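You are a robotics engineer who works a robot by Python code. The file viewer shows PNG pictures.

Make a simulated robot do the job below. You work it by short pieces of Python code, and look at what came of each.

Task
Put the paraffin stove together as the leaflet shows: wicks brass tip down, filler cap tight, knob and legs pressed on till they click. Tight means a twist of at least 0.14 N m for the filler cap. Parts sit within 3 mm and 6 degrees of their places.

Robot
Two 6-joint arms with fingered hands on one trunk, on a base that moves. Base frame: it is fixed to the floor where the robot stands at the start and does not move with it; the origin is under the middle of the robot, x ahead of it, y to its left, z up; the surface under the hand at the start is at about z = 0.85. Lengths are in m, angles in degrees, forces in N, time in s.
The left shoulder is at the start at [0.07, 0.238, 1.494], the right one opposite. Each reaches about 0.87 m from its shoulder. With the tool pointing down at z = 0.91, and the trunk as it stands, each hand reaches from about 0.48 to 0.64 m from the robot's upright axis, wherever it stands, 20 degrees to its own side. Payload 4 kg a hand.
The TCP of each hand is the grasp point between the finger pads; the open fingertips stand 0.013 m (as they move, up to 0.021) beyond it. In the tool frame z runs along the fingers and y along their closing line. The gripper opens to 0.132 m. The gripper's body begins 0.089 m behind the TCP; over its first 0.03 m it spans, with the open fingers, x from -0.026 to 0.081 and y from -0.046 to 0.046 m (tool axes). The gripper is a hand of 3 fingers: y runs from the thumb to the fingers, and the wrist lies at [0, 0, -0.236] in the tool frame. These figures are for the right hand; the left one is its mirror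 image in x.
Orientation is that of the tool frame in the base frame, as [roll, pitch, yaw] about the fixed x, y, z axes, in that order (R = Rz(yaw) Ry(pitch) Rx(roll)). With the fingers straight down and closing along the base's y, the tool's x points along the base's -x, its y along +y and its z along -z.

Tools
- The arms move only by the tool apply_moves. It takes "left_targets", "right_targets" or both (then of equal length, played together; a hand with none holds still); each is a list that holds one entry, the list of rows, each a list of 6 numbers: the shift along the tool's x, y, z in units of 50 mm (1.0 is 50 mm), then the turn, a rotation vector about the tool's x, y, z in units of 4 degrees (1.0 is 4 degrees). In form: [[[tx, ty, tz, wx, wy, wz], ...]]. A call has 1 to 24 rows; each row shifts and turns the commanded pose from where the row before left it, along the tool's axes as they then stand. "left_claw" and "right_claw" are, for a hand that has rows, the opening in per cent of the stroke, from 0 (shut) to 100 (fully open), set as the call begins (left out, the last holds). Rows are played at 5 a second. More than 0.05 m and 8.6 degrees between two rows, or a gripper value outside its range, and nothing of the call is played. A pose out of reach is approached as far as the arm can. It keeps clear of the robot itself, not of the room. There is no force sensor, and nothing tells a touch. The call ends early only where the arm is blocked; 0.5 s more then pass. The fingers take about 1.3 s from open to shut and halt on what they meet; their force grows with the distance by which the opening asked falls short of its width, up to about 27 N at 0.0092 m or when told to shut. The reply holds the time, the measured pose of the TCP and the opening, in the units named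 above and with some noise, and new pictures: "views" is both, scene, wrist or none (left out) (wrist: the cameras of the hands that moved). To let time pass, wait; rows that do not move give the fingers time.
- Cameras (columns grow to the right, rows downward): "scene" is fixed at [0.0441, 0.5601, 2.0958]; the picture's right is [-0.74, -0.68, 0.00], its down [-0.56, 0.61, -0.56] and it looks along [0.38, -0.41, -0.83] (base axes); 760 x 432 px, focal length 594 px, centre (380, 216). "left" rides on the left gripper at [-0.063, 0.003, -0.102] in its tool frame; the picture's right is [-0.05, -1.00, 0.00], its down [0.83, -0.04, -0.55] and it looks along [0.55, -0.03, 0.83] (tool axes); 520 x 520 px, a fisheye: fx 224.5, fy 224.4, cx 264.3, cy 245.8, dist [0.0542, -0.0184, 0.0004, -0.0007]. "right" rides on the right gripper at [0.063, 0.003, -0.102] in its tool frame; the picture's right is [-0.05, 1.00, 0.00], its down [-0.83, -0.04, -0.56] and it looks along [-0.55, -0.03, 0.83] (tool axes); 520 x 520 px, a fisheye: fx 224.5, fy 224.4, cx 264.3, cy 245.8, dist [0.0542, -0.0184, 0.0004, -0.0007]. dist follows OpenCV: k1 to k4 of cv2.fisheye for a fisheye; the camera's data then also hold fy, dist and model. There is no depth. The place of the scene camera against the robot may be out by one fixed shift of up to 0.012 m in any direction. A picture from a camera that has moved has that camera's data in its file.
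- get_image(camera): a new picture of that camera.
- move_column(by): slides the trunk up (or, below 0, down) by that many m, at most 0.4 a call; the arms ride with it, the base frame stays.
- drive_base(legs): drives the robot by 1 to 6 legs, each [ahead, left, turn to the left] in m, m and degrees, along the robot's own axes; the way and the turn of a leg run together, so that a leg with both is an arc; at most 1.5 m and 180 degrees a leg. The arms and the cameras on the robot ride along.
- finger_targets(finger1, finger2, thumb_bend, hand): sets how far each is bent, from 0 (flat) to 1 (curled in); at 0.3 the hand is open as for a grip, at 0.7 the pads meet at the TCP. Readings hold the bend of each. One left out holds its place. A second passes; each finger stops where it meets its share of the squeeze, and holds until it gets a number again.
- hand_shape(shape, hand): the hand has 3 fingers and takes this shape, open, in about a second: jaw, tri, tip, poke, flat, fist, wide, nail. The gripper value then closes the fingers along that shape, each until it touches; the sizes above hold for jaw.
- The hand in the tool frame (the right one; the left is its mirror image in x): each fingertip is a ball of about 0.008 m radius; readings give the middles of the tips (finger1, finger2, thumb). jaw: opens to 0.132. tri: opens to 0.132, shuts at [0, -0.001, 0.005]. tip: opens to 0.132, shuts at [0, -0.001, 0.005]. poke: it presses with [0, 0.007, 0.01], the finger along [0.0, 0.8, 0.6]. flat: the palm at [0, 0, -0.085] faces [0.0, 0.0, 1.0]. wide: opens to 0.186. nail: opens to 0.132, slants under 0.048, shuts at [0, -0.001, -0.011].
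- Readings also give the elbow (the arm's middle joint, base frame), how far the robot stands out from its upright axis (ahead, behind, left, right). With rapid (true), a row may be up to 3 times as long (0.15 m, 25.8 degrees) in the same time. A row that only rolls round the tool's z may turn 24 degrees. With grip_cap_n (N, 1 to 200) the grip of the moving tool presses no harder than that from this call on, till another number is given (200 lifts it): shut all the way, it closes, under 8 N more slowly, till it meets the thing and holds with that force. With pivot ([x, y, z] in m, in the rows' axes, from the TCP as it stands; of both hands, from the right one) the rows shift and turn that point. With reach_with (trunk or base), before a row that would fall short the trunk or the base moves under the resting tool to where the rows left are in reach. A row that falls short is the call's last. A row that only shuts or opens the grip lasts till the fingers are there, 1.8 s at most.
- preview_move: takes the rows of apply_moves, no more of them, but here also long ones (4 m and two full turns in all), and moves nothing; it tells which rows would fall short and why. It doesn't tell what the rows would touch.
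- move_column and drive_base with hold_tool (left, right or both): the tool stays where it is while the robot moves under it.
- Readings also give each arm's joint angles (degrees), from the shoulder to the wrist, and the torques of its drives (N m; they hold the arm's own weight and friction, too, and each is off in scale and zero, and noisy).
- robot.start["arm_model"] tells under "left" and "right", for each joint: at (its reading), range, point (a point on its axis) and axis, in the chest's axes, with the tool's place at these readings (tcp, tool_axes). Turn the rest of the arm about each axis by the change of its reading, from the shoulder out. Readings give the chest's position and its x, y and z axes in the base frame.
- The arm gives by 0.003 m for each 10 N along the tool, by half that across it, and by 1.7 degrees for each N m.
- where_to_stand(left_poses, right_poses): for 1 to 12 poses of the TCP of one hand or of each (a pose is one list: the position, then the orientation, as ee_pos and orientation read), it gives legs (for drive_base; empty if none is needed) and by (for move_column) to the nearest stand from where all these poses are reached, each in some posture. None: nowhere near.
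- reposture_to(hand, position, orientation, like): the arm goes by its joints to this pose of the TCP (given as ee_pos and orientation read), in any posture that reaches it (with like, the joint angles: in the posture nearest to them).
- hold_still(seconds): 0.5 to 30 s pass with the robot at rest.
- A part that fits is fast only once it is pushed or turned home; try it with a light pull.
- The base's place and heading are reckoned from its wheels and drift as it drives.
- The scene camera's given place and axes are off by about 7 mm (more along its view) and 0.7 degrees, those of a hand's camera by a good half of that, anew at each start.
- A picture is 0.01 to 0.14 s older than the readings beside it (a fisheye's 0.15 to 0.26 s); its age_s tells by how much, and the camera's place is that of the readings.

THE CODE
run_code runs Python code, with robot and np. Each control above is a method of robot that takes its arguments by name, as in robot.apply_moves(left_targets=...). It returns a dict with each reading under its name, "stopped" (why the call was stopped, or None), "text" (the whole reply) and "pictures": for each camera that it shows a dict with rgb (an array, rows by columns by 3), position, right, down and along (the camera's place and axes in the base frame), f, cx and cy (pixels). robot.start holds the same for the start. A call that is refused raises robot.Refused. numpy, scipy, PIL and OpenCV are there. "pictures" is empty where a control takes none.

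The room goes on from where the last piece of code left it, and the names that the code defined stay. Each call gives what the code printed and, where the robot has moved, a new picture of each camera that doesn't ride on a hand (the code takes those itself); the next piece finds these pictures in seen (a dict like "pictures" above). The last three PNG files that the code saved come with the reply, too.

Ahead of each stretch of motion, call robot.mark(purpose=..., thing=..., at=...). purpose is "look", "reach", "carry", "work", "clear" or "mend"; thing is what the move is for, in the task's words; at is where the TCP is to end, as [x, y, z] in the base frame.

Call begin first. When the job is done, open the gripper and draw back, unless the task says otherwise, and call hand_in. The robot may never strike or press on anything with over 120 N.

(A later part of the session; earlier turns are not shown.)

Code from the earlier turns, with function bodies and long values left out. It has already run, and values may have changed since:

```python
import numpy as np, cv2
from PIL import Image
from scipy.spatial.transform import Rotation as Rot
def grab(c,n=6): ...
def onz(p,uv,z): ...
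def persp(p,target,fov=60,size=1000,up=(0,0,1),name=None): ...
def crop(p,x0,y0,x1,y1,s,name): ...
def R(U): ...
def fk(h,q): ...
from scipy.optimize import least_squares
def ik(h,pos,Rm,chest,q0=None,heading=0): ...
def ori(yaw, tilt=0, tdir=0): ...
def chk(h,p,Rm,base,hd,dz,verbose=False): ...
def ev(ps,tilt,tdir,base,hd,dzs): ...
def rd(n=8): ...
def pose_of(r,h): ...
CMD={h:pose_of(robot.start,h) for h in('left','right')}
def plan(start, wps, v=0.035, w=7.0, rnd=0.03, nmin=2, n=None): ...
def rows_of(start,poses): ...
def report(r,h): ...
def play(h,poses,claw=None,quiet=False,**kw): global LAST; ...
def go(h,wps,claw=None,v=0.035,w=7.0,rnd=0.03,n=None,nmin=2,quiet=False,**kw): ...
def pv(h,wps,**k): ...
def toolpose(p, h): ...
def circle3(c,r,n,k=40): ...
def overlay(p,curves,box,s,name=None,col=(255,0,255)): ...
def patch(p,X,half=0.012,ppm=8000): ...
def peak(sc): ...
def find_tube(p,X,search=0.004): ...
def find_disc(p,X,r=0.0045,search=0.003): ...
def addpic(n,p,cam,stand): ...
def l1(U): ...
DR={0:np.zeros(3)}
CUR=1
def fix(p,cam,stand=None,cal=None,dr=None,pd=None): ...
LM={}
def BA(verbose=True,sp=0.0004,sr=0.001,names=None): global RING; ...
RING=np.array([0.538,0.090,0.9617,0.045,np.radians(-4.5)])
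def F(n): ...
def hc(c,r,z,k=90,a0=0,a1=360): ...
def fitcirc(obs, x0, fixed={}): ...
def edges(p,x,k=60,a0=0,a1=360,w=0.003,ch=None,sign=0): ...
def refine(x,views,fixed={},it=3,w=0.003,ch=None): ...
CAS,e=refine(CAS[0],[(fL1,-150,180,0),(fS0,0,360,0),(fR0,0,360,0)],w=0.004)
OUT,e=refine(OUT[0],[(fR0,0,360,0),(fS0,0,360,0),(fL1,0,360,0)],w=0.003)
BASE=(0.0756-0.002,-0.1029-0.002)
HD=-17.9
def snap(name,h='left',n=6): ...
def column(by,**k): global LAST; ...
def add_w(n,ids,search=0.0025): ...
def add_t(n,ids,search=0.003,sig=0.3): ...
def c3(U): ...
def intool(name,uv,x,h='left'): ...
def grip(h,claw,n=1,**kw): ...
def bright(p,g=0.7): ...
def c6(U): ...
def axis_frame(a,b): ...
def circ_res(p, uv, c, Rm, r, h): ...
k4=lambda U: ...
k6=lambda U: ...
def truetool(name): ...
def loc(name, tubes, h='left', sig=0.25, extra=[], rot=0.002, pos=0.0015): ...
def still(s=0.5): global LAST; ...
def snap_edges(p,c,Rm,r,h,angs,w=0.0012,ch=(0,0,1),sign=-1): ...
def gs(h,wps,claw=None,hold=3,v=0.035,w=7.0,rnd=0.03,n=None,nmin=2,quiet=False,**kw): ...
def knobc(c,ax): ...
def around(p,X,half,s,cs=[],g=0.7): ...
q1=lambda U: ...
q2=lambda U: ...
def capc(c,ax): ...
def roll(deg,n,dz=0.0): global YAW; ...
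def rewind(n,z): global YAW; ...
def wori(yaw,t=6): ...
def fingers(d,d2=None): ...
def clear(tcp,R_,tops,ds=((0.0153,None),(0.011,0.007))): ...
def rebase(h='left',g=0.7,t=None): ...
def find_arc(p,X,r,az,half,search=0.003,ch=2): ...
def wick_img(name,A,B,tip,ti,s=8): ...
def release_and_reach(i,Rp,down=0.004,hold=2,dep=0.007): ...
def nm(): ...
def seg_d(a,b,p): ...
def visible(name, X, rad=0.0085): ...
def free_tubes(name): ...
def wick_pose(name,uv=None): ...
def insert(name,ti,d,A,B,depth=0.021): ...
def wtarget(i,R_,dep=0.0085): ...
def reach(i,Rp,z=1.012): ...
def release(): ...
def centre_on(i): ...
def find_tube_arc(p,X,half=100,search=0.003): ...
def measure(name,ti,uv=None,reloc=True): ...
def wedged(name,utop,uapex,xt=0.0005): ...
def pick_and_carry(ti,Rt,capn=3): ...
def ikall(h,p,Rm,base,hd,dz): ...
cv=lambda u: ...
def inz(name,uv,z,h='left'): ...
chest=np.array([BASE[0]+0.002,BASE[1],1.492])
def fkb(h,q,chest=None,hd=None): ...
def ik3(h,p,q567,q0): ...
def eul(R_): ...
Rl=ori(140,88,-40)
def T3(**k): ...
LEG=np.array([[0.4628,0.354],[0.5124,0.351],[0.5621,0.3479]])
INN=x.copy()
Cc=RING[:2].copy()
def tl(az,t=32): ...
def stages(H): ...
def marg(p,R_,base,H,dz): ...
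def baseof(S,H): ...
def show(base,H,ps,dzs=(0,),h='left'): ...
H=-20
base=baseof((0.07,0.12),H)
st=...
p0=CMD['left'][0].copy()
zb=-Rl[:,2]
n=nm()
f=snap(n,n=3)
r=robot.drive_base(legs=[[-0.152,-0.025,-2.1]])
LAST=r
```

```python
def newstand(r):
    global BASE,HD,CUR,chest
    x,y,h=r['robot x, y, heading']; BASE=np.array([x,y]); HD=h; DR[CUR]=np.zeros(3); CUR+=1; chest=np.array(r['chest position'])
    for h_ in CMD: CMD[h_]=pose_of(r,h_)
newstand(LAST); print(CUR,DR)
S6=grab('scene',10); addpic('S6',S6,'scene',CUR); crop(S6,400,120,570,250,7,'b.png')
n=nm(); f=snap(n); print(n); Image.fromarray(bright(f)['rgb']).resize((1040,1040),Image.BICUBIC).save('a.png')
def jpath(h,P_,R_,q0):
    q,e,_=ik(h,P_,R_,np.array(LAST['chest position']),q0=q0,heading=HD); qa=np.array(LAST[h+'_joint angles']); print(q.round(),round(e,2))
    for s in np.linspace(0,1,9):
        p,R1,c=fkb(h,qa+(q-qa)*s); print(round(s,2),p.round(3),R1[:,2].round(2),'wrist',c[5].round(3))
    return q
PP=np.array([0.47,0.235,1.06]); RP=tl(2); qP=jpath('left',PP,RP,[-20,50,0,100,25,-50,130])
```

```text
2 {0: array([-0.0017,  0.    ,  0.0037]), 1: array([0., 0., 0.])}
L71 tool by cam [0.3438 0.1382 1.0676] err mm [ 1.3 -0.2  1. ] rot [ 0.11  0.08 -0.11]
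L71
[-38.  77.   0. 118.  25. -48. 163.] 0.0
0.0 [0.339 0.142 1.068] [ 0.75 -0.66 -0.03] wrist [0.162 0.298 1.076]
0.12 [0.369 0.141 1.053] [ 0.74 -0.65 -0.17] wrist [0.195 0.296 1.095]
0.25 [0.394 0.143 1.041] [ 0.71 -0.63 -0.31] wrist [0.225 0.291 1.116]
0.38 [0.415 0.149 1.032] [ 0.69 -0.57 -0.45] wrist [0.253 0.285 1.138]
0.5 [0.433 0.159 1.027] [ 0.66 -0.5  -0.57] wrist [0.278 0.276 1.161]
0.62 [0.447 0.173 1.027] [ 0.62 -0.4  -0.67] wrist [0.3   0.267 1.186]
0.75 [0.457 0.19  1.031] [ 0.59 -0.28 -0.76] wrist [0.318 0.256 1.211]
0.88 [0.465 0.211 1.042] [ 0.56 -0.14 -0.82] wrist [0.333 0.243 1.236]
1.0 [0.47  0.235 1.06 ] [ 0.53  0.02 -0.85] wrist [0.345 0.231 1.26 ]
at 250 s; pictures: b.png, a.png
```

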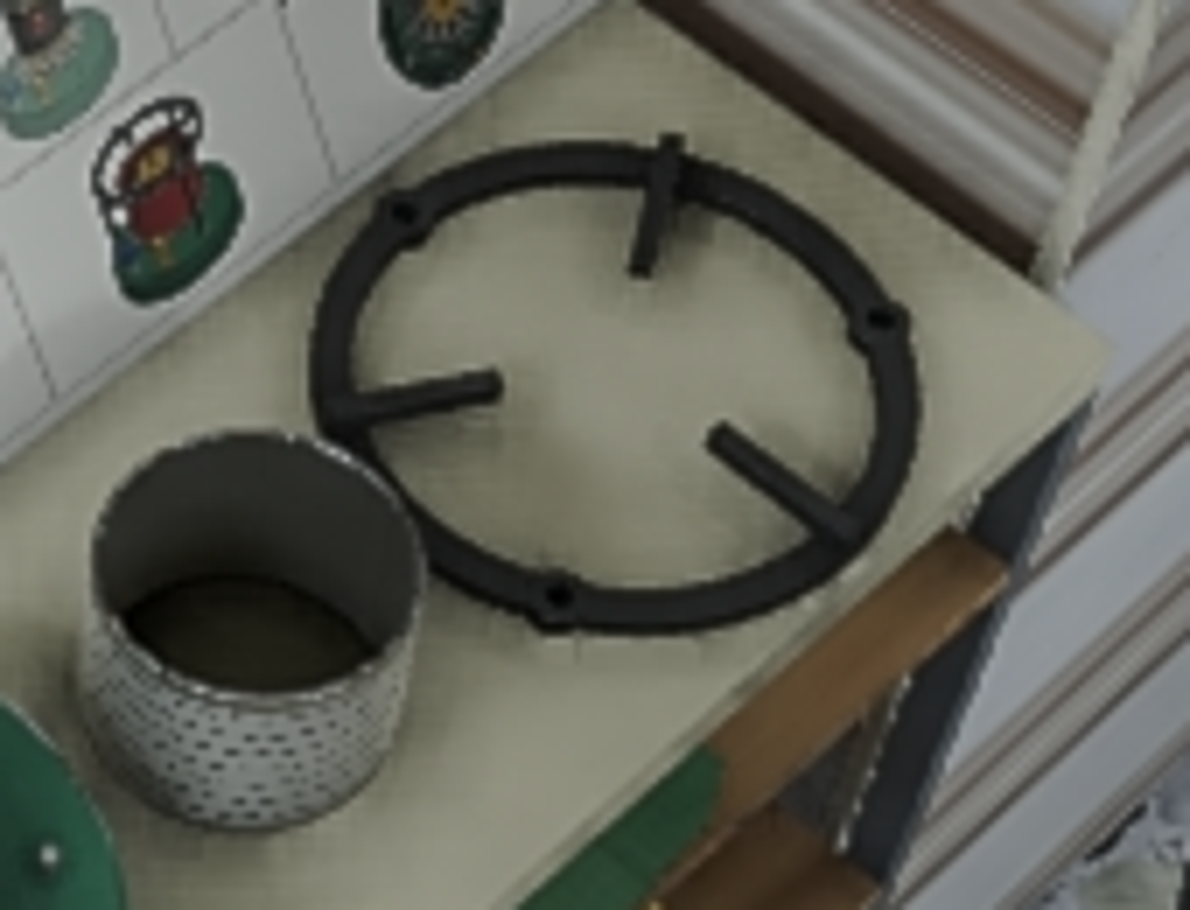

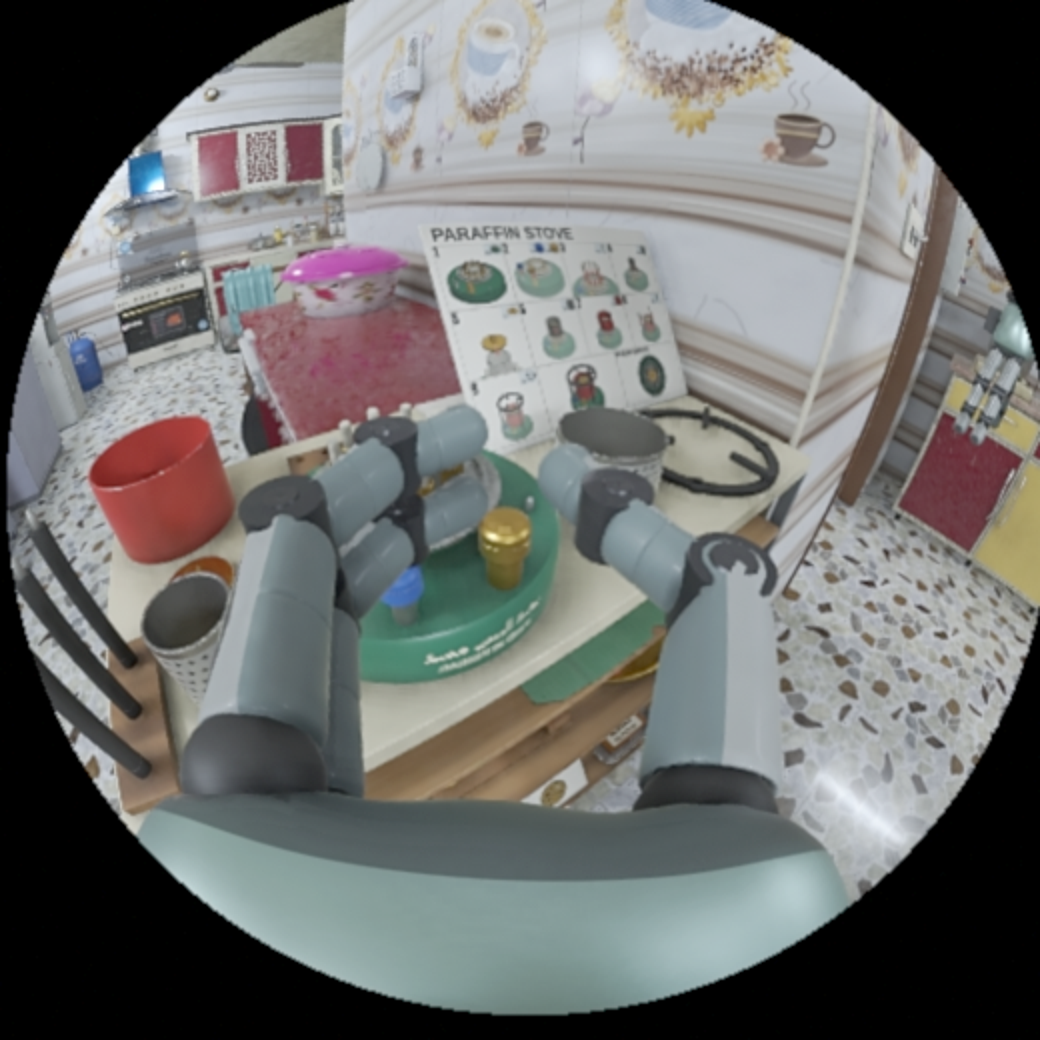

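```python
for P_,R_ in [([0.50,0.21,1.06],tl(8)),([0.49,0.20,1.07],tl(10,28)),([0.51,0.23,1.07],tl(8,25))]:
    print(P_); jpath('left',np.array(P_),R_,[-20,50,0,100,25,-50,130])
```

```text
[0.5, 0.21, 1.06]
[-19.  51.   0. 115.  23. -67. 142.] 0.0
0.0 [0.339 0.142 1.068] [ 0.75 -0.66 -0.03] wrist [0.162 0.298 1.076]
0.12 [0.38  0.138 1.049] [ 0.77 -0.62 -0.17] wrist [0.198 0.284 1.089]
0.25 [0.416 0.138 1.034] [ 0.78 -0.56 -0.3 ] wrist [0.233 0.269 1.105]
0.38 [0.446 0.142 1.025] [ 0.77 -0.48 -0.43] wrist [0.264 0.255 1.125]
0.5 [0.469 0.149 1.02 ] [ 0.75 -0.39 -0.54] wrist [0.293 0.241 1.148]
0.62 [0.487 0.16  1.022] [ 0.71 -0.28 -0.64] wrist [0.319 0.228 1.173]
0.75 [0.498 0.175 1.028] [ 0.66 -0.17 -0.73] wrist [0.341 0.215 1.201]
0.88 [0.502 0.191 1.041] [ 0.6  -0.05 -0.8 ] wrist [0.36  0.203 1.23 ]
1.0 [0.5  0.21 1.06] [ 0.52  0.07 -0.85] wrist [0.376 0.193 1.26 ]
[0.49, 0.2, 1.07]
[-16.  50.   0. 117.  26. -74. 142.] 0.0
0.0 [0.339 0.142 1.068] [ 0.75 -0.66 -0.03] wrist [0.162 0.298 1.076]
0.12 [0.383 0.137 1.049] [ 0.77 -0.61 -0.17] wrist [0.201 0.281 1.09 ]
0.25 [0.421 0.136 1.034] [ 0.78 -0.54 -0.31] wrist [0.237 0.265 1.108]
0.38 [0.451 0.139 1.026] [ 0.77 -0.46 -0.44] wrist [0.27  0.249 1.13 ]
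0.5 [0.474 0.145 1.022] [ 0.74 -0.37 -0.56] wrist [0.3   0.233 1.155]
0.62 [0.489 0.155 1.025] [ 0.69 -0.27 -0.67] wrist [0.326 0.219 1.183]
0.75 [0.497 0.168 1.034] [ 0.63 -0.16 -0.76] wrist [0.348 0.205 1.213]
0.88 [0.497 0.183 1.049] [ 0.55 -0.04 -0.83] wrist [0.366 0.192 1.245]
1.0 [0.49 0.2  1.07] [ 0.46  0.08 -0.88] wrist [0.381 0.181 1.279]
[0.51, 0.23, 1.07]
[-14.  57.   0. 110.  36. -70. 138.] 0.0
0.0 [0.339 0.142 1.068] [ 0.75 -0.66 -0.03] wrist [0.162 0.298 1.076]
0.12 [0.387 0.144 1.048] [ 0.78 -0.61 -0.17] wrist [0.204 0.287 1.089]
0.25 [0.429 0.149 1.034] [ 0.78 -0.54 -0.31] wrist [0.243 0.275 1.108]
0.38 [0.463 0.157 1.025] [ 0.77 -0.45 -0.44] wrist [0.28  0.264 1.13 ]
0.5 [0.489 0.168 1.021] [ 0.74 -0.36 -0.57] wrist [0.314 0.253 1.155]
0.62 [0.506 0.18  1.024] [ 0.69 -0.27 -0.68] wrist [0.344 0.243 1.184]
0.75 [0.515 0.195 1.032] [ 0.61 -0.16 -0.77] wrist [0.37  0.233 1.215]
0.88 [0.516 0.212 1.048] [ 0.52 -0.05 -0.85] wrist [0.393 0.224 1.249]
1.0 [0.51 0.23 1.07] [ 0.42  0.06 -0.91] wrist [0.411 0.216 1.284]
at 250 s; pictures: none, as the robot has not moved
```

```python
def repost(h,cands,q0):
    global LAST
    for P_,R_ in cands:
        P_=np.array(P_,float); q,e,_=ik(h,P_,R_,np.array(LAST['chest position']),q0=q0,heading=HD)
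        try:
            r=robot.reposture_to(hand=h,position=P_.tolist(),orientation=eul(R_),like=q.tolist()); LAST=r; CMD[h]=(P_.copy(),R_); report(r,h); print(r[h+'_joint angles']); return r
        except robot.Refused as ex: print(P_,ex)
    raise RuntimeError('no way')
r=repost('left',[([0.505,0.22,1.065],tl(8,29)),([0.505,0.21,1.085],tl(8,29)),([0.50,0.19,1.11],tl(8,29))],[-16,52,0,112,28,-70,140])
n=nm(); f=snap(n); print(n); Image.fromarray(bright(f)['rgb']).resize((1040,1040),Image.BICUBIC).save('a.png')
```

```text
left t 254.1 pos [0.5058 0.2197 1.0658] err mm [ 0.8 -0.3  0.8] rot [ 0.  -0.1 -0.2] w 0.0138 stop None
[-20.5, 58.7, 0.0, 114.4, 30.0, -64.9, 145.2]
L72 tool by cam [0.5062 0.2211 1.0665] err mm [1.2 1.1 1.5] rot [ 0.06  0.04 -0.26]
L72
at 254 s; pictures: scene, a.png
```

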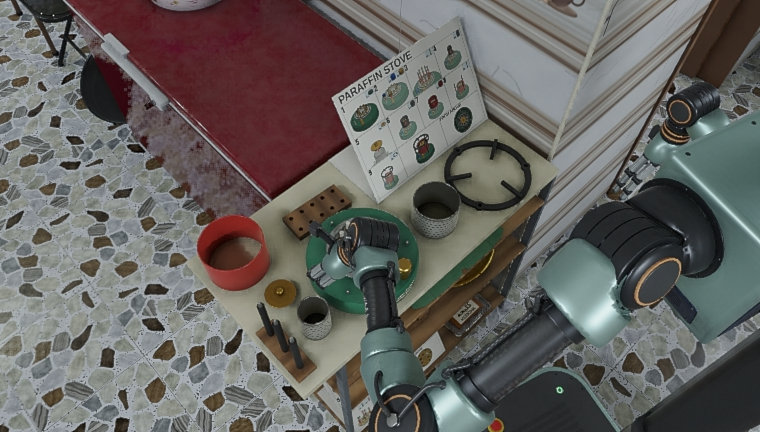

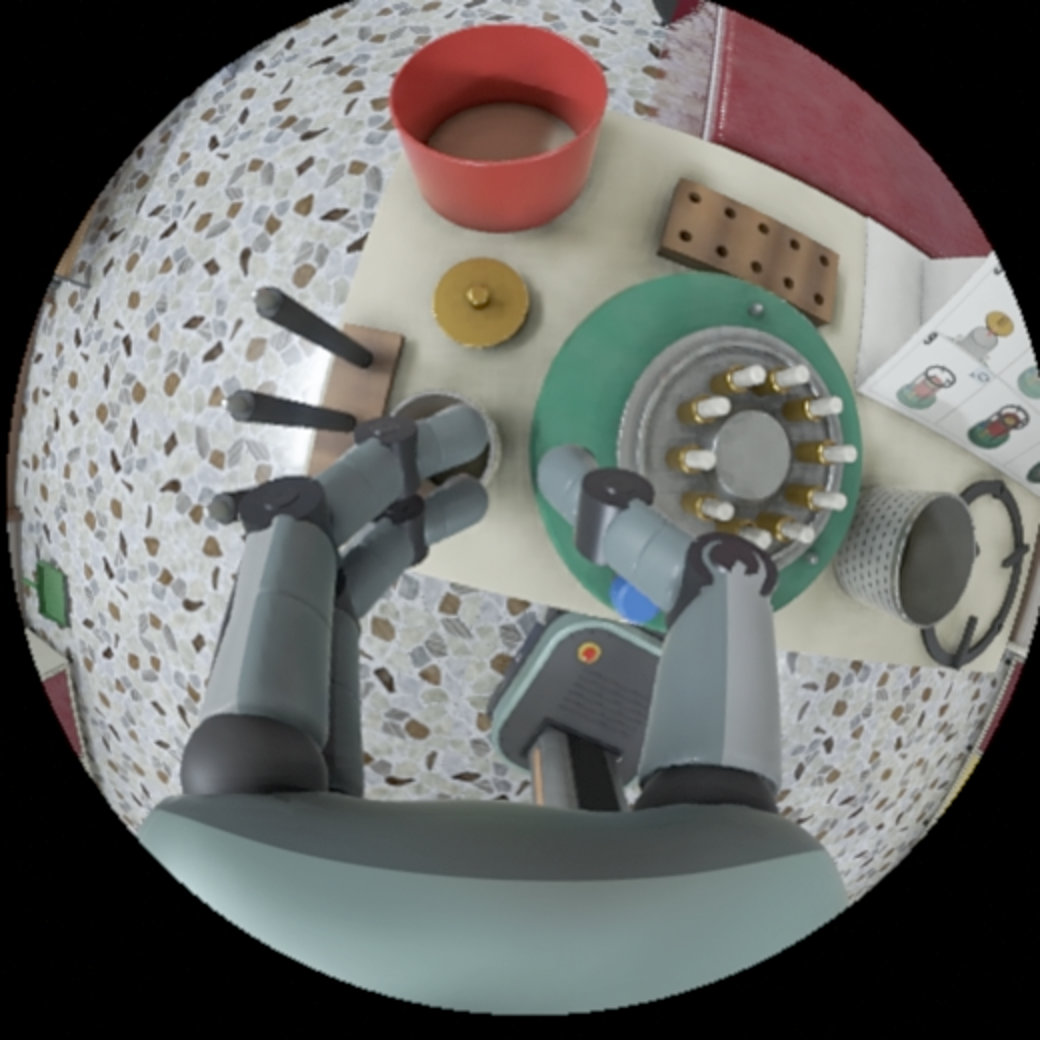

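```python
f=F('L72')
cs=[hc(RING,0.026,0.948,40),hc(RING,0.080,0.9343,80),hc(INN,0.034,0.935,40),hc([0.6212,0.269],0.036,0.858,40),hc(CAS,CAS[2],CAS[3],60)]+[hc(LM['W%d'%i],0.0054,0.87,10) for i in range(10)]+[LM[k] for k in ('studA','studB','studC')]+[hc(l,0.0072,1.002,12) for l in LEG]+[hc(LM['T%d'%i],0.0045,0.985,10) for i in range(10)]
overlay(bright(f),cs,(100,0,460,320),4,'a.png');
```

```text
at 254 s; pictures: a.png
```

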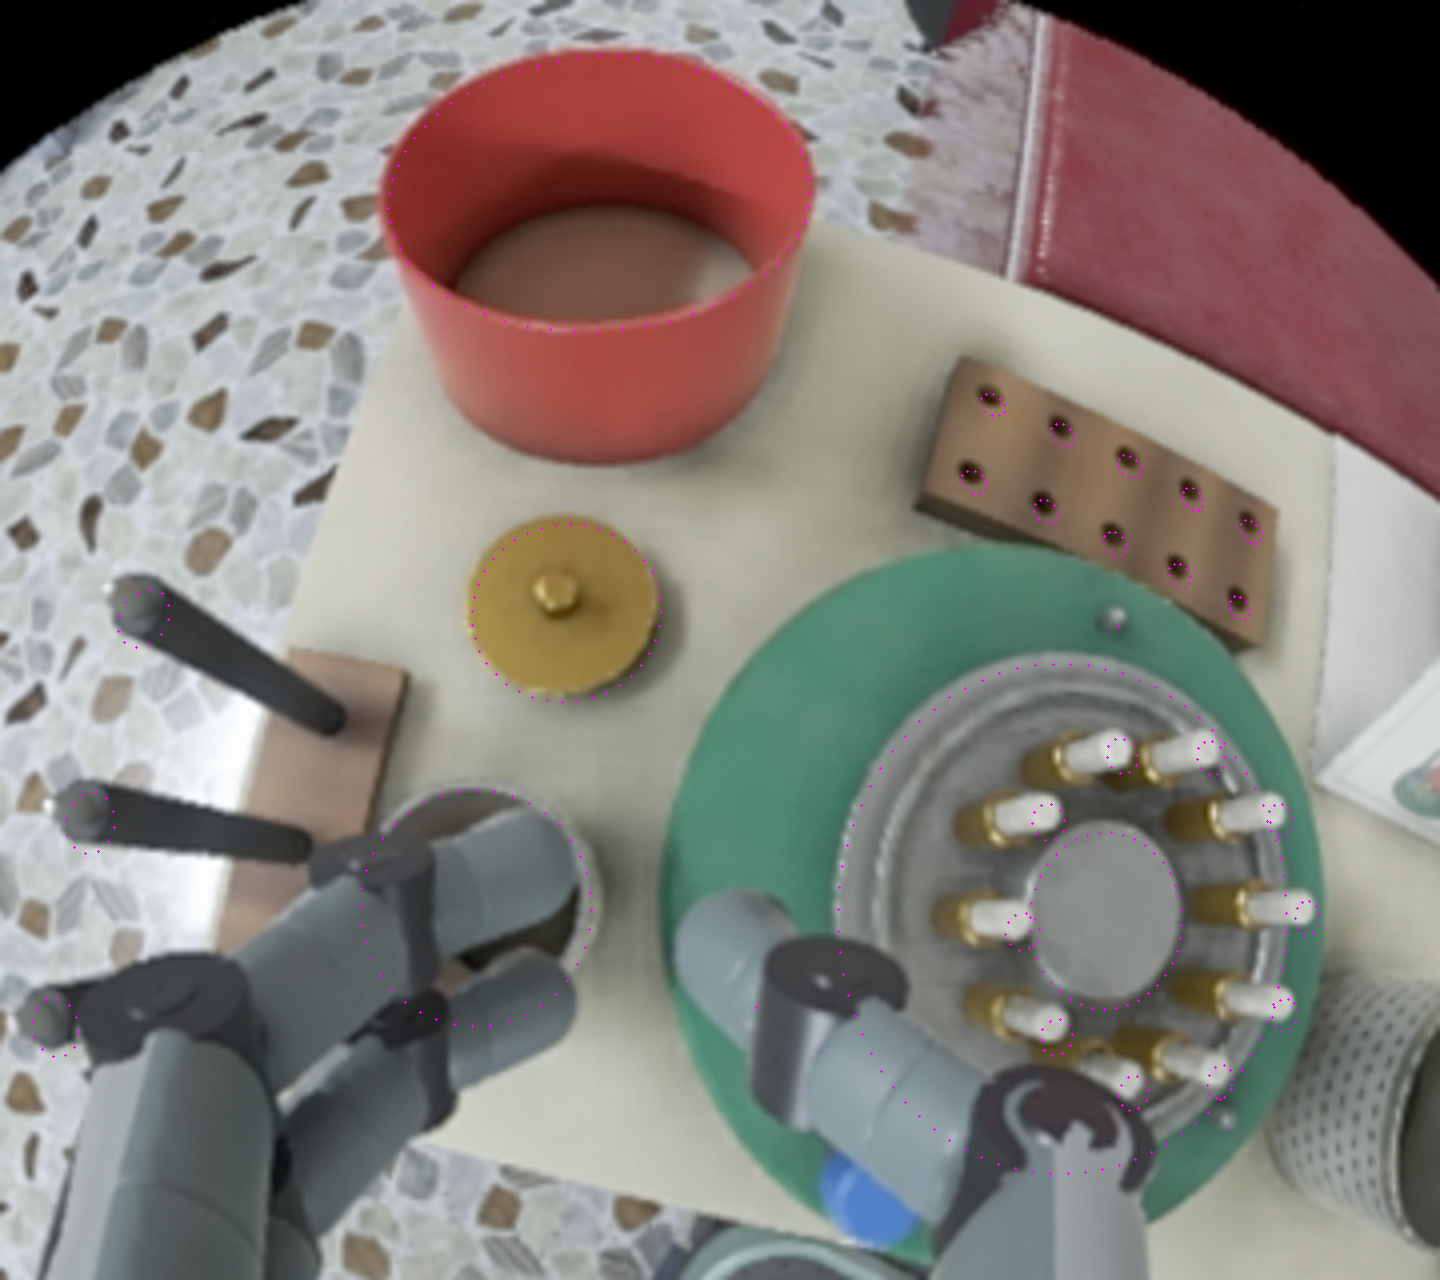

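```python
SPR=np.array([0.6212,0.269,0.036,0.858])
def apply_drift(d):
    global RING,INN,OUT,CAS,LEG,SPR,Cc
    Z=Rot.from_euler('z',d[2]).as_matrix()[:2,:2]; c=np.array([0.55,0.09]); T=lambda p:Z@(np.array(p[:2])-c)+c+d[:2]
    for k in LM: LM[k]=np.r_[T(LM[k]),LM[k][2]]
    RING=np.r_[T(RING),RING[2:4],RING[4]+d[2]]; INN=np.r_[T(INN),INN[2:]]; OUT=np.r_[T(OUT),OUT[2:]]; CAS=np.r_[T(CAS),CAS[2:]]; SPR=np.r_[T(SPR),SPR[2:]]; LEG=np.array([T(l) for l in LEG]); Cc=RING[:2].copy()
    for s in DR: DR[s]=np.r_[Z@DR[s][:2]+d[:2],DR[s][2]+d[2]]
def fit_drift(pairs):
    A=np.array([a[:2] for a,b in pairs]);B=np.array([b[:2] for a,b in pairs]); c=np.array([0.55,0.09])
    g=lambda d:((A-c)@Rot.from_euler('z',d[2]).as_matrix()[:2,:2].T+c+d[:2]-B).ravel()*1000
    s=least_squares(g,np.zeros(3),loss='soft_l1',x_scale=0.001); print('drift mm',np.round(s.x[:2]*1000,1),'deg',round(np.degrees(s.x[2]),2),'res',np.round(s.fun,1)); return s.x
pairs=[]
for i in (0,1,2,3,4,5,6,7,8,9):
    x,e=refine(np.r_[LM['W%d'%i][:2]+[0.0025,0],0.0054,0.870],[(f,0,360,1)],fixed={3:0.870,2:0.0054},w=0.003); pairs.append((LM['W%d'%i],x))
cv=lambda u:(np.array(u,float)+0.5)/4-0.5+[100,0]
pairs=pairs[::3]
for l,u_ in zip(LEG,[(50,1019),(85,811),(139,604)]): pairs.append((l,onz(f,cv(u_),1.002)))
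pairs+=[(SPR,onz(f,cv((563,605)),0.858))]
x,e=refine(np.r_[Cc+[0.002,0],0.026,0.948],[(f,-200,60,-1)],fixed={3:0.948},w=0.002); print(x,e); pairs+=[(RING,x)]*2
x,e=refine(np.r_[Cc+[0.002,0],0.080,0.9343],[(f,-20,100,0)],fixed={3:0.9343,2:0.080},w=0.002,ch=(1,-1,0)); print(x,e)
d=fit_drift(pairs); apply_drift(d); print(INN,Cc,SPR)
```

```text
[0.5403 0.0866 0.0262 0.948 ] 0.23
[0.5411 0.0866 0.08   0.9343] 0.32
drift mm [3.4 1.5] deg 0.15 res [-0.4  0.5 -0.3  0.4 -0.7  0.2 -1.   0.3  1.1 -0.5  0.2 -0.6 -0.6 -0.6  1.   0.3  0.4 -0.1  0.4 -0.1]
[0.509  0.2686 0.0311 0.9348] [0.5407 0.0865] [0.6241 0.2706 0.036  0.858 ]
at 254 s; pictures: none, as the robot has not moved
```

```python
Rs=tl(10); TC=np.array([0,-0.0005,0.012])
def over(c,z,R_,TC=TC): 
    o_=R_@TC; return np.array([c[0]-o_[0],c[1]-o_[1],z])
Gi=over(INN,0.931,Rs); print(Gi)
robot.mark(purpose='reach',thing='inner sleeve',at=Gi.tolist())
rebase(g=0.7,t=truetool('L72')[0])
r=gs('left',[(Gi+[0,-0.004,0.075],Rs),(Gi+[0,0,0.042],Rs)],claw=62,v=0.022,rnd=0.02); print(r['left_fingertips'],r['left_joint angles'])
n=nm(); f=snap(n); print(n); t,R_=truetool(n)
x,e=refine(INN.copy(),[(f,-60,60,1),(f,120,240,1)],fixed={3:0.935},w=0.0025); print(x,e)
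cs=[hc(x,x[2],0.935,40),hc(x,x[2],0.85,40)]+[t+R_@np.array(a) for a in r['left_fingertips']]
overlay(bright(f),cs,(60,80,460,400),3,'a.png');
```

```text
[0.5026 0.268  0.931 ]
left t 256.1 pos [0.5038 0.2673 0.9728] err mm [ 1.2 -0.7 -0.2] rot [-0.1  0.4  0.1] w 0.081 stop None
[[-0.012, 0.0489, 0.0056], [0.0121, 0.049, 0.0051], [0.0, -0.0498, 0.0043]] [-22.0, 47.1, 0.0, 99.1, 20.8, -50.6, 138.5]
L73 tool by cam [0.5033 0.2677 0.9732] err mm [ 0.7 -0.3  0.2] rot [-0.06  0.44  0.09]
L73
[0.5082 0.267  0.0322 0.935 ] 0.35
at 256 s; pictures: scene, a.png
```

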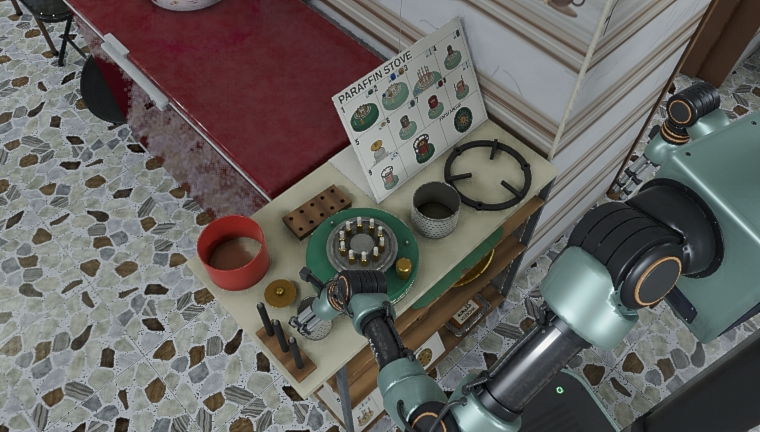

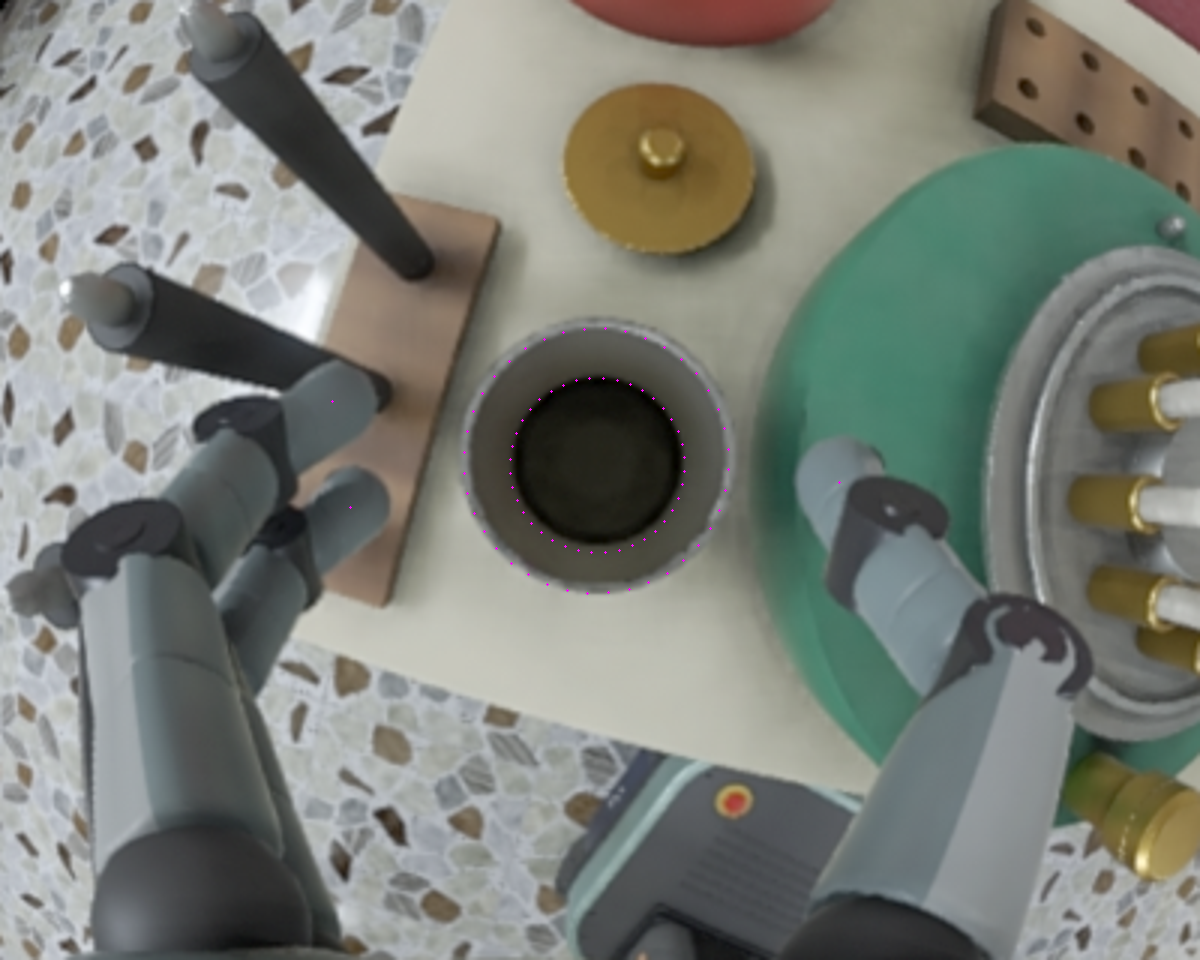

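```python
cv=lambda u:(np.array(u,float)+0.5)/3-0.5+[60,80]
for nme,px,xx in (('PIP f1 centre',(122,538),-0.022),('PIP f1 outer',(63,555),-0.022),('DIP f1',(238,420),-0.021),('thumb PIP',(1025,640),-0.011),('thumb PIP outer',(1090,665),-0.011)):
    a=intool('L73',cv(px),xx); W=t+R_@a; W2=t+R_@np.r_[0.022,a[1:]]; print(nme,np.round(a*1000,1),W.round(4),W2.round(4))
print(LEG)
for l,px in zip(LEG[1:],[(120,307),(228,45)]): print(onz(f,cv(px),1.002))
x,e=refine(INN.copy(),[(f,0,360,1)],fixed={3:0.935},w=0.0025); print(x,e)
x2,e=refine(np.r_[INN[:2],0.030,0.85],[(f,0,360,1)],fixed={3:0.85},w=0.003); print(x2,e)
```

```text
PIP f1 centre [-22.   53.9 -51.8] [0.4856 0.3193 1.0289] [0.4487 0.3127 1.0059]
PIP f1 outer [-22.   60.7 -56. ] [0.4823 0.3256 1.0325] [0.4454 0.3191 1.0094]
DIP f1 [-21.   53.8 -19.9] [0.5012 0.322  1.0012] [0.4652 0.3156 0.9787]
thumb PIP [-11.  -58.6 -50.6] [0.4967 0.207  1.0221] [0.4691 0.2021 1.0048]
thumb PIP outer [-11.  -67.  -55.7] [0.4956 0.1983 1.0264] [0.4679 0.1934 1.0091]
[[0.4655 0.3552]
 [0.5151 0.3524]
 [0.5648 0.3494]]
[0.5153 0.3507 1.002 ]
[0.5654 0.3469 1.002 ]
[0.5083 0.267  0.032  0.935 ] 0.59
[0.5099 0.2674 0.0313 0.85  ] 0.13
at 256 s; pictures: none, as the robot has not moved
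```

```python
TC=np.array([0,-0.0004,0.0049]); c=np.array([0.5092,0.2673]); Gi=over(c,0.925,Rs,TC)
rebase(g=0.8,t=truetool('L73')[0])
r=go('left',[(Gi+[0,0,0.015],Rs),(Gi,Rs)],v=0.018,rnd=0.005,quiet=True)
r=grip('left',0,grip_cap_n=8); print(r['left_fingertips'])
n=nm(); f=snap(n); print(n); t,R_=truetool(n)
x,e=refine(np.r_[c,0.031,0.935],[(f,-60,60,1),(f,120,240,1)],fixed={3:0.935},w=0.0025); print(x,e)
x2,e=refine(np.r_[c,0.031,0.85],[(f,0,360,1)],fixed={3:0.85},w=0.003); print(x2,e)
cs=[hc(x,x[2],0.935,40),hc(x2,x2[2],0.85,40)]+[t+R_@np.array(a) for a in r['left_fingertips']]
overlay(bright(f),cs,(140,120,380,360),4,'a.png');
```

```text
left t 258.9 pos [0.5038 0.266  0.9244] err mm [-2.8 -1.2 -0.6] rot [-0.1  0.4  0.1] w 0.062 stop None
[[-0.0117, 0.0385, 0.0056], [0.0124, 0.0376, 0.0047], [-0.0009, -0.0415, 0.0038]]
L74 tool by cam [0.5054 0.2659 0.9258] err mm [-1.2 -1.3  0.8] rot [-0.06  0.44  0.02]
L74
[0.5088 0.2656 0.0318 0.935 ] 0.6
[0.5094 0.2653 0.0315 0.85  ] 0.11
at 259 s; pictures: scene, a.png
```

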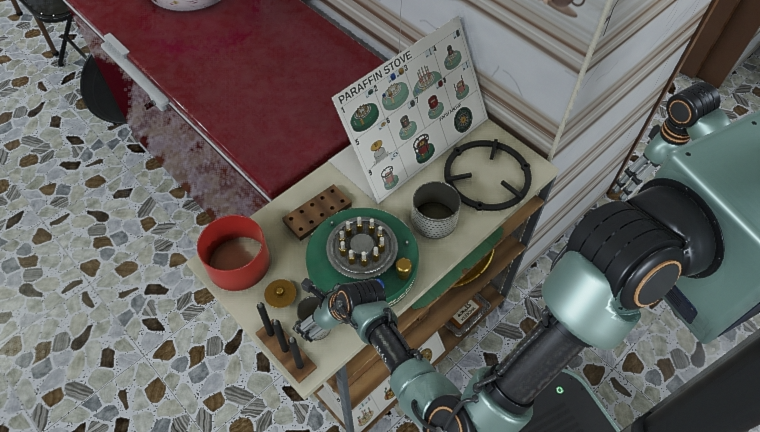

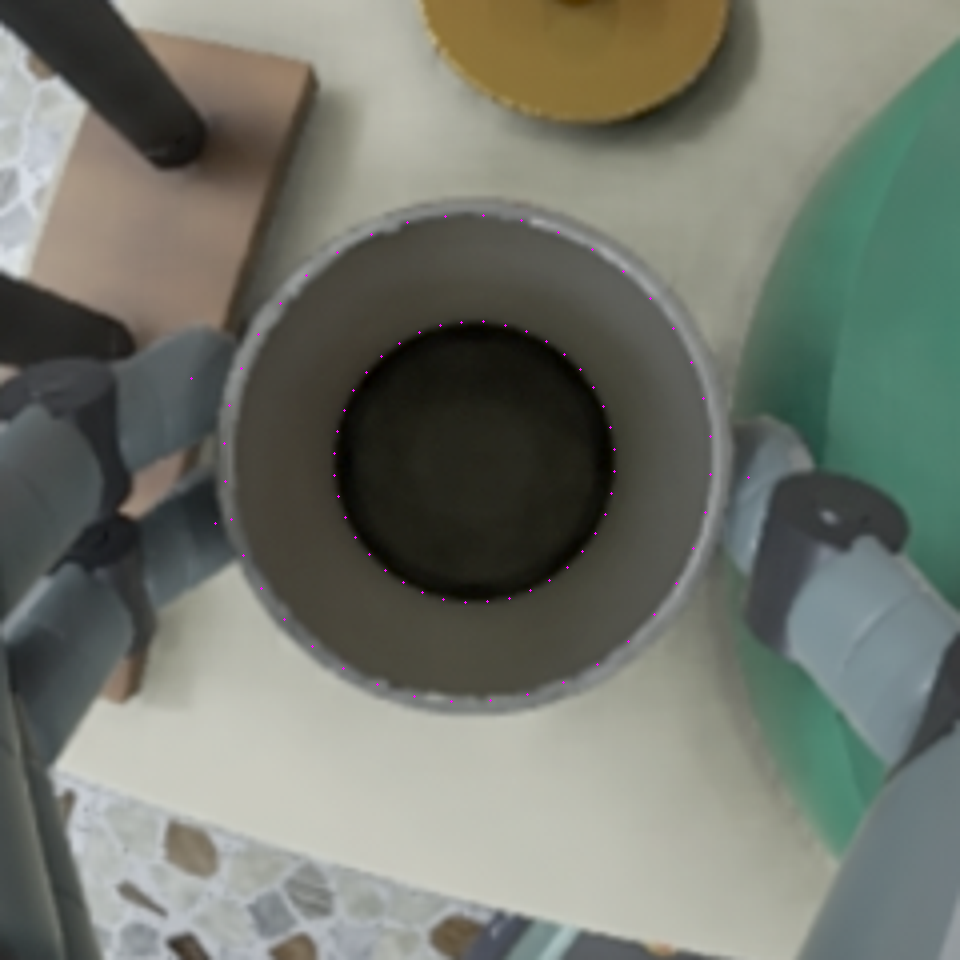

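```python
def tin(name,X): t,R_=truetool(name); return R_.T@(np.array(X,float)-t)
SB=tin('L74',np.r_[x2[:2],0.85]); ST=tin('L74',np.r_[x2[:2],0.935]); print(SB,ST)
Rp=tl(-8); hv=np.r_[Cc,0.995]-Rp@SB; print(hv)
robot.mark(purpose='carry',thing='inner sleeve',at=(hv-[0,0,0.061]).tolist())
p0=CMD['left'][0].copy()
wp=[(p0+[0,-0.002,0.075],Rs),(np.r_[hv[:2]+0.5*(p0-hv)[:2],hv[2]+0.016],tl(1)),(hv+[0,0,0.014],Rp),(hv,Rp)]
ps=[(p0+[0,0,z],Rs) for z in (0.002,0.008)]; ps+=plan(ps[-1],wp,v=0.028,rnd=0.03); ps+=[ps[-1]]*3
r=play('left',ps); print(r['left_fingertips'],r['left_joint angles'])
n=nm(); f=snap(n); print(n); t,R_=truetool(n)
B_=t+R_@SB; T_=t+R_@ST
cs=[hc(T_,0.0315,T_[2],40),hc(B_,0.0315,B_[2],40),hc(RING,0.026,0.948,30),hc(RING,0.080,0.9343,80)]
overlay(bright(f),cs,(140,120,380,360),4,'a.png');
```

```text
[ 0.0364 -0.0013  0.0665] [-0.0081 -0.0013 -0.0059]
[0.5366 0.0884 1.0707]
left t 262.8 pos [0.5353 0.0884 1.0698] err mm [-1.3 -0.  -0.9] rot [-0.1  0.2  0.4] w 0.061 stop None
[[-0.012, 0.0372, 0.0049], [0.0124, 0.0376, 0.0047], [0.0002, -0.0399, 0.0037]] [-3.1, 26.2, 0.0, 112.4, 15.6, -77.2, 111.9]
L75 tool by cam [0.5364 0.0884 1.069 ] err mm [-0.2  0.  -1.8] rot [-0.12  0.22  0.2 ]
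L75
at 263 s; pictures: scene, a.png
```

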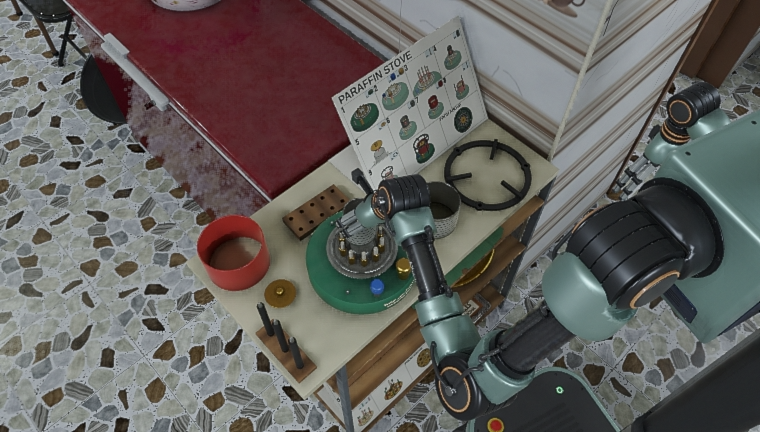

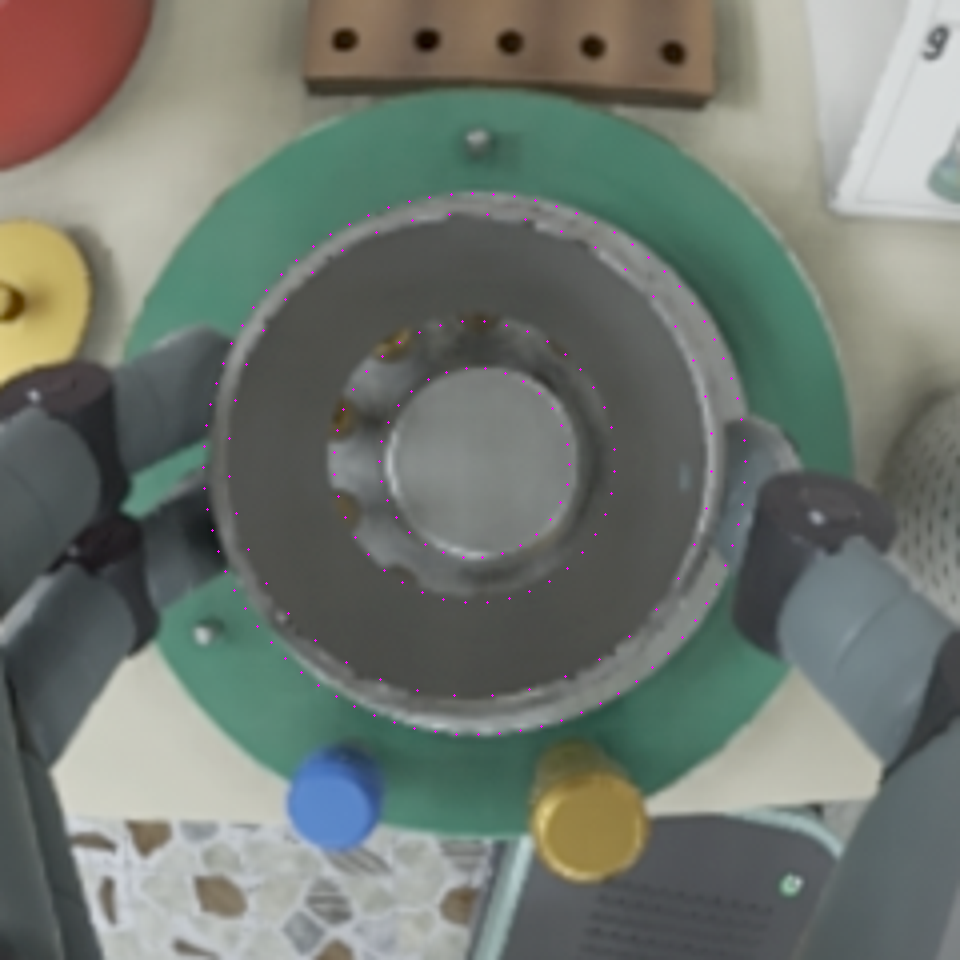

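```python
def cvf(box,s): return lambda u:(np.array(u,float)+0.5)/s-0.5+box[:2]
cv=cvf((140,120),4)
xb,e=refine(np.r_[Cc,0.026,0.948],[(f,0,360,-1)],fixed={3:0.948},w=0.002); print('boss',xb,e)
xl,e=refine(np.r_[B_[:2],0.0315,B_[2]],[(f,30,200,-1)],fixed={3:B_[2],2:0.0315},w=0.003); print('foot',xl,e)
xl2,e=fitcirc([(f,cv([(329,460),(345,388),(400,335),(470,315),(560,345),(470,597),(390,570),(560,567)]))],np.r_[B_[:2],0.0315,B_[2]],{3:B_[2]}); print(xl2,e)
xt,e=refine(np.r_[T_[:2],0.0315,T_[2]],[(f,0,360,1)],fixed={3:T_[2]},w=0.002); print('top',xt,e)
print(B_,T_)
overlay(bright(f),[hc(xb,xb[2],xb[3],30),hc(xl,xl[2],xl[3],40),hc(xt,xt[2],xt[3],60)],(185,162,330,307),7,'a.png');
```

```text
boss [0.5405 0.0841 0.0262 0.948 ] 0.25
foot [0.542  0.0874 0.0315 0.9932] 0.75
[0.5416 0.0869 0.0317 0.9932] 0.23
top [0.5395 0.0873 0.0315 1.0782] 0.23
[0.5403 0.0864 0.9932] [0.5399 0.0867 1.0782]
at 263 s; pictures: a.png
```

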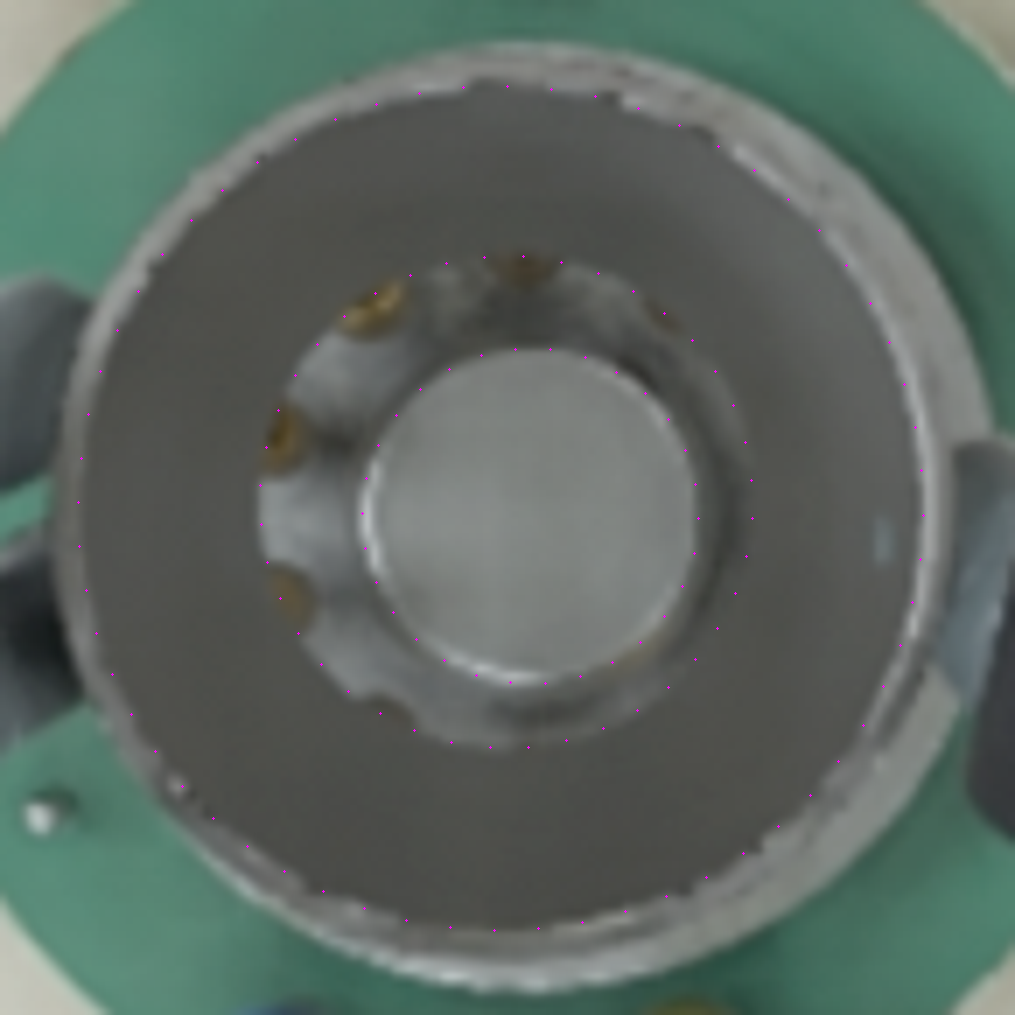

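```python
def align(h,name,foot,top_,target,g=0.8):
    # pose of the tool that stands the part upright with its foot at target (all measured in picture name)
    t,R_=truetool(name); ax=(top_-foot)/np.linalg.norm(top_-foot); Q=Rot.from_rotvec(np.cross(ax,[0,0,1.])*g).as_matrix()
    rebase(h,g=0.8,t=t); p=CMD[h][0]+(np.array(target)-foot)+(foot-t)-Q@(foot-t); return p,Q@CMD[h][1]
foot=np.r_[0.5417,0.0871,B_[2]]; top_=np.r_[xt[:2],T_[2]]
pS,RS=align('left','L75',foot,top_,np.r_[xb[:2],0.9343]); print(pS)
r=gs('left',[(pS+[0,0,0.050],RS),(pS+[0,0,0.012],RS)],v=0.016,rnd=0.005,hold=0,quiet=True)
r=play('left',[(pS+[0,0,z],RS) for z in (0.007,0.003,0.0,-0.001,-0.001,-0.001)]); print(r['left_fingertips'],r['left_joint torques'])
n=nm(); f=snap(n); print(n); t,R_=truetool(n)
xb2,e=refine(np.r_[xb[:2],0.026,0.948],[(f,0,360,0)],fixed={3:0.948},w=0.002); print('boss',xb2,e)
xt2,e=refine(np.r_[xb[:2],0.0315,1.0193],[(f,0,360,1)],fixed={3:1.0193},w=0.002); print('top',xt2,e,'top by hand',t+R_@ST)
overlay(bright(f),[hc(xb2,xb2[2],xb2[3],30),hc(xt2,xt2[2],xt2[3],60)],(140,120,380,360),4,'a.png');
```

```text
[0.5368 0.0853 1.0105]
left t 265.4 pos [0.536  0.0845 1.011 ] err mm [-0.8 -0.8  1.5] rot [-0.   0.1 -0.2] w 0.061 stop None
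[[-0.012, 0.0372, 0.0049], [0.0124, 0.0376, 0.0047], [0.0002, -0.0399, 0.0037]] [7.67, 4.21, 0.22, 6.0, -0.19, 0.49, 0.05]
L76 tool by cam [0.5359 0.0854 1.0099] err mm [-1.   0.1  0.4] rot [ 0.1   0.15 -0.01]
L76
boss [0.5403 0.085  0.0257 0.948 ] 0.14
top [0.539  0.0842 0.0314 1.0193] 0.21 top by hand [0.5396 0.0835 1.0191]
at 265 s; pictures: scene, a.png
```

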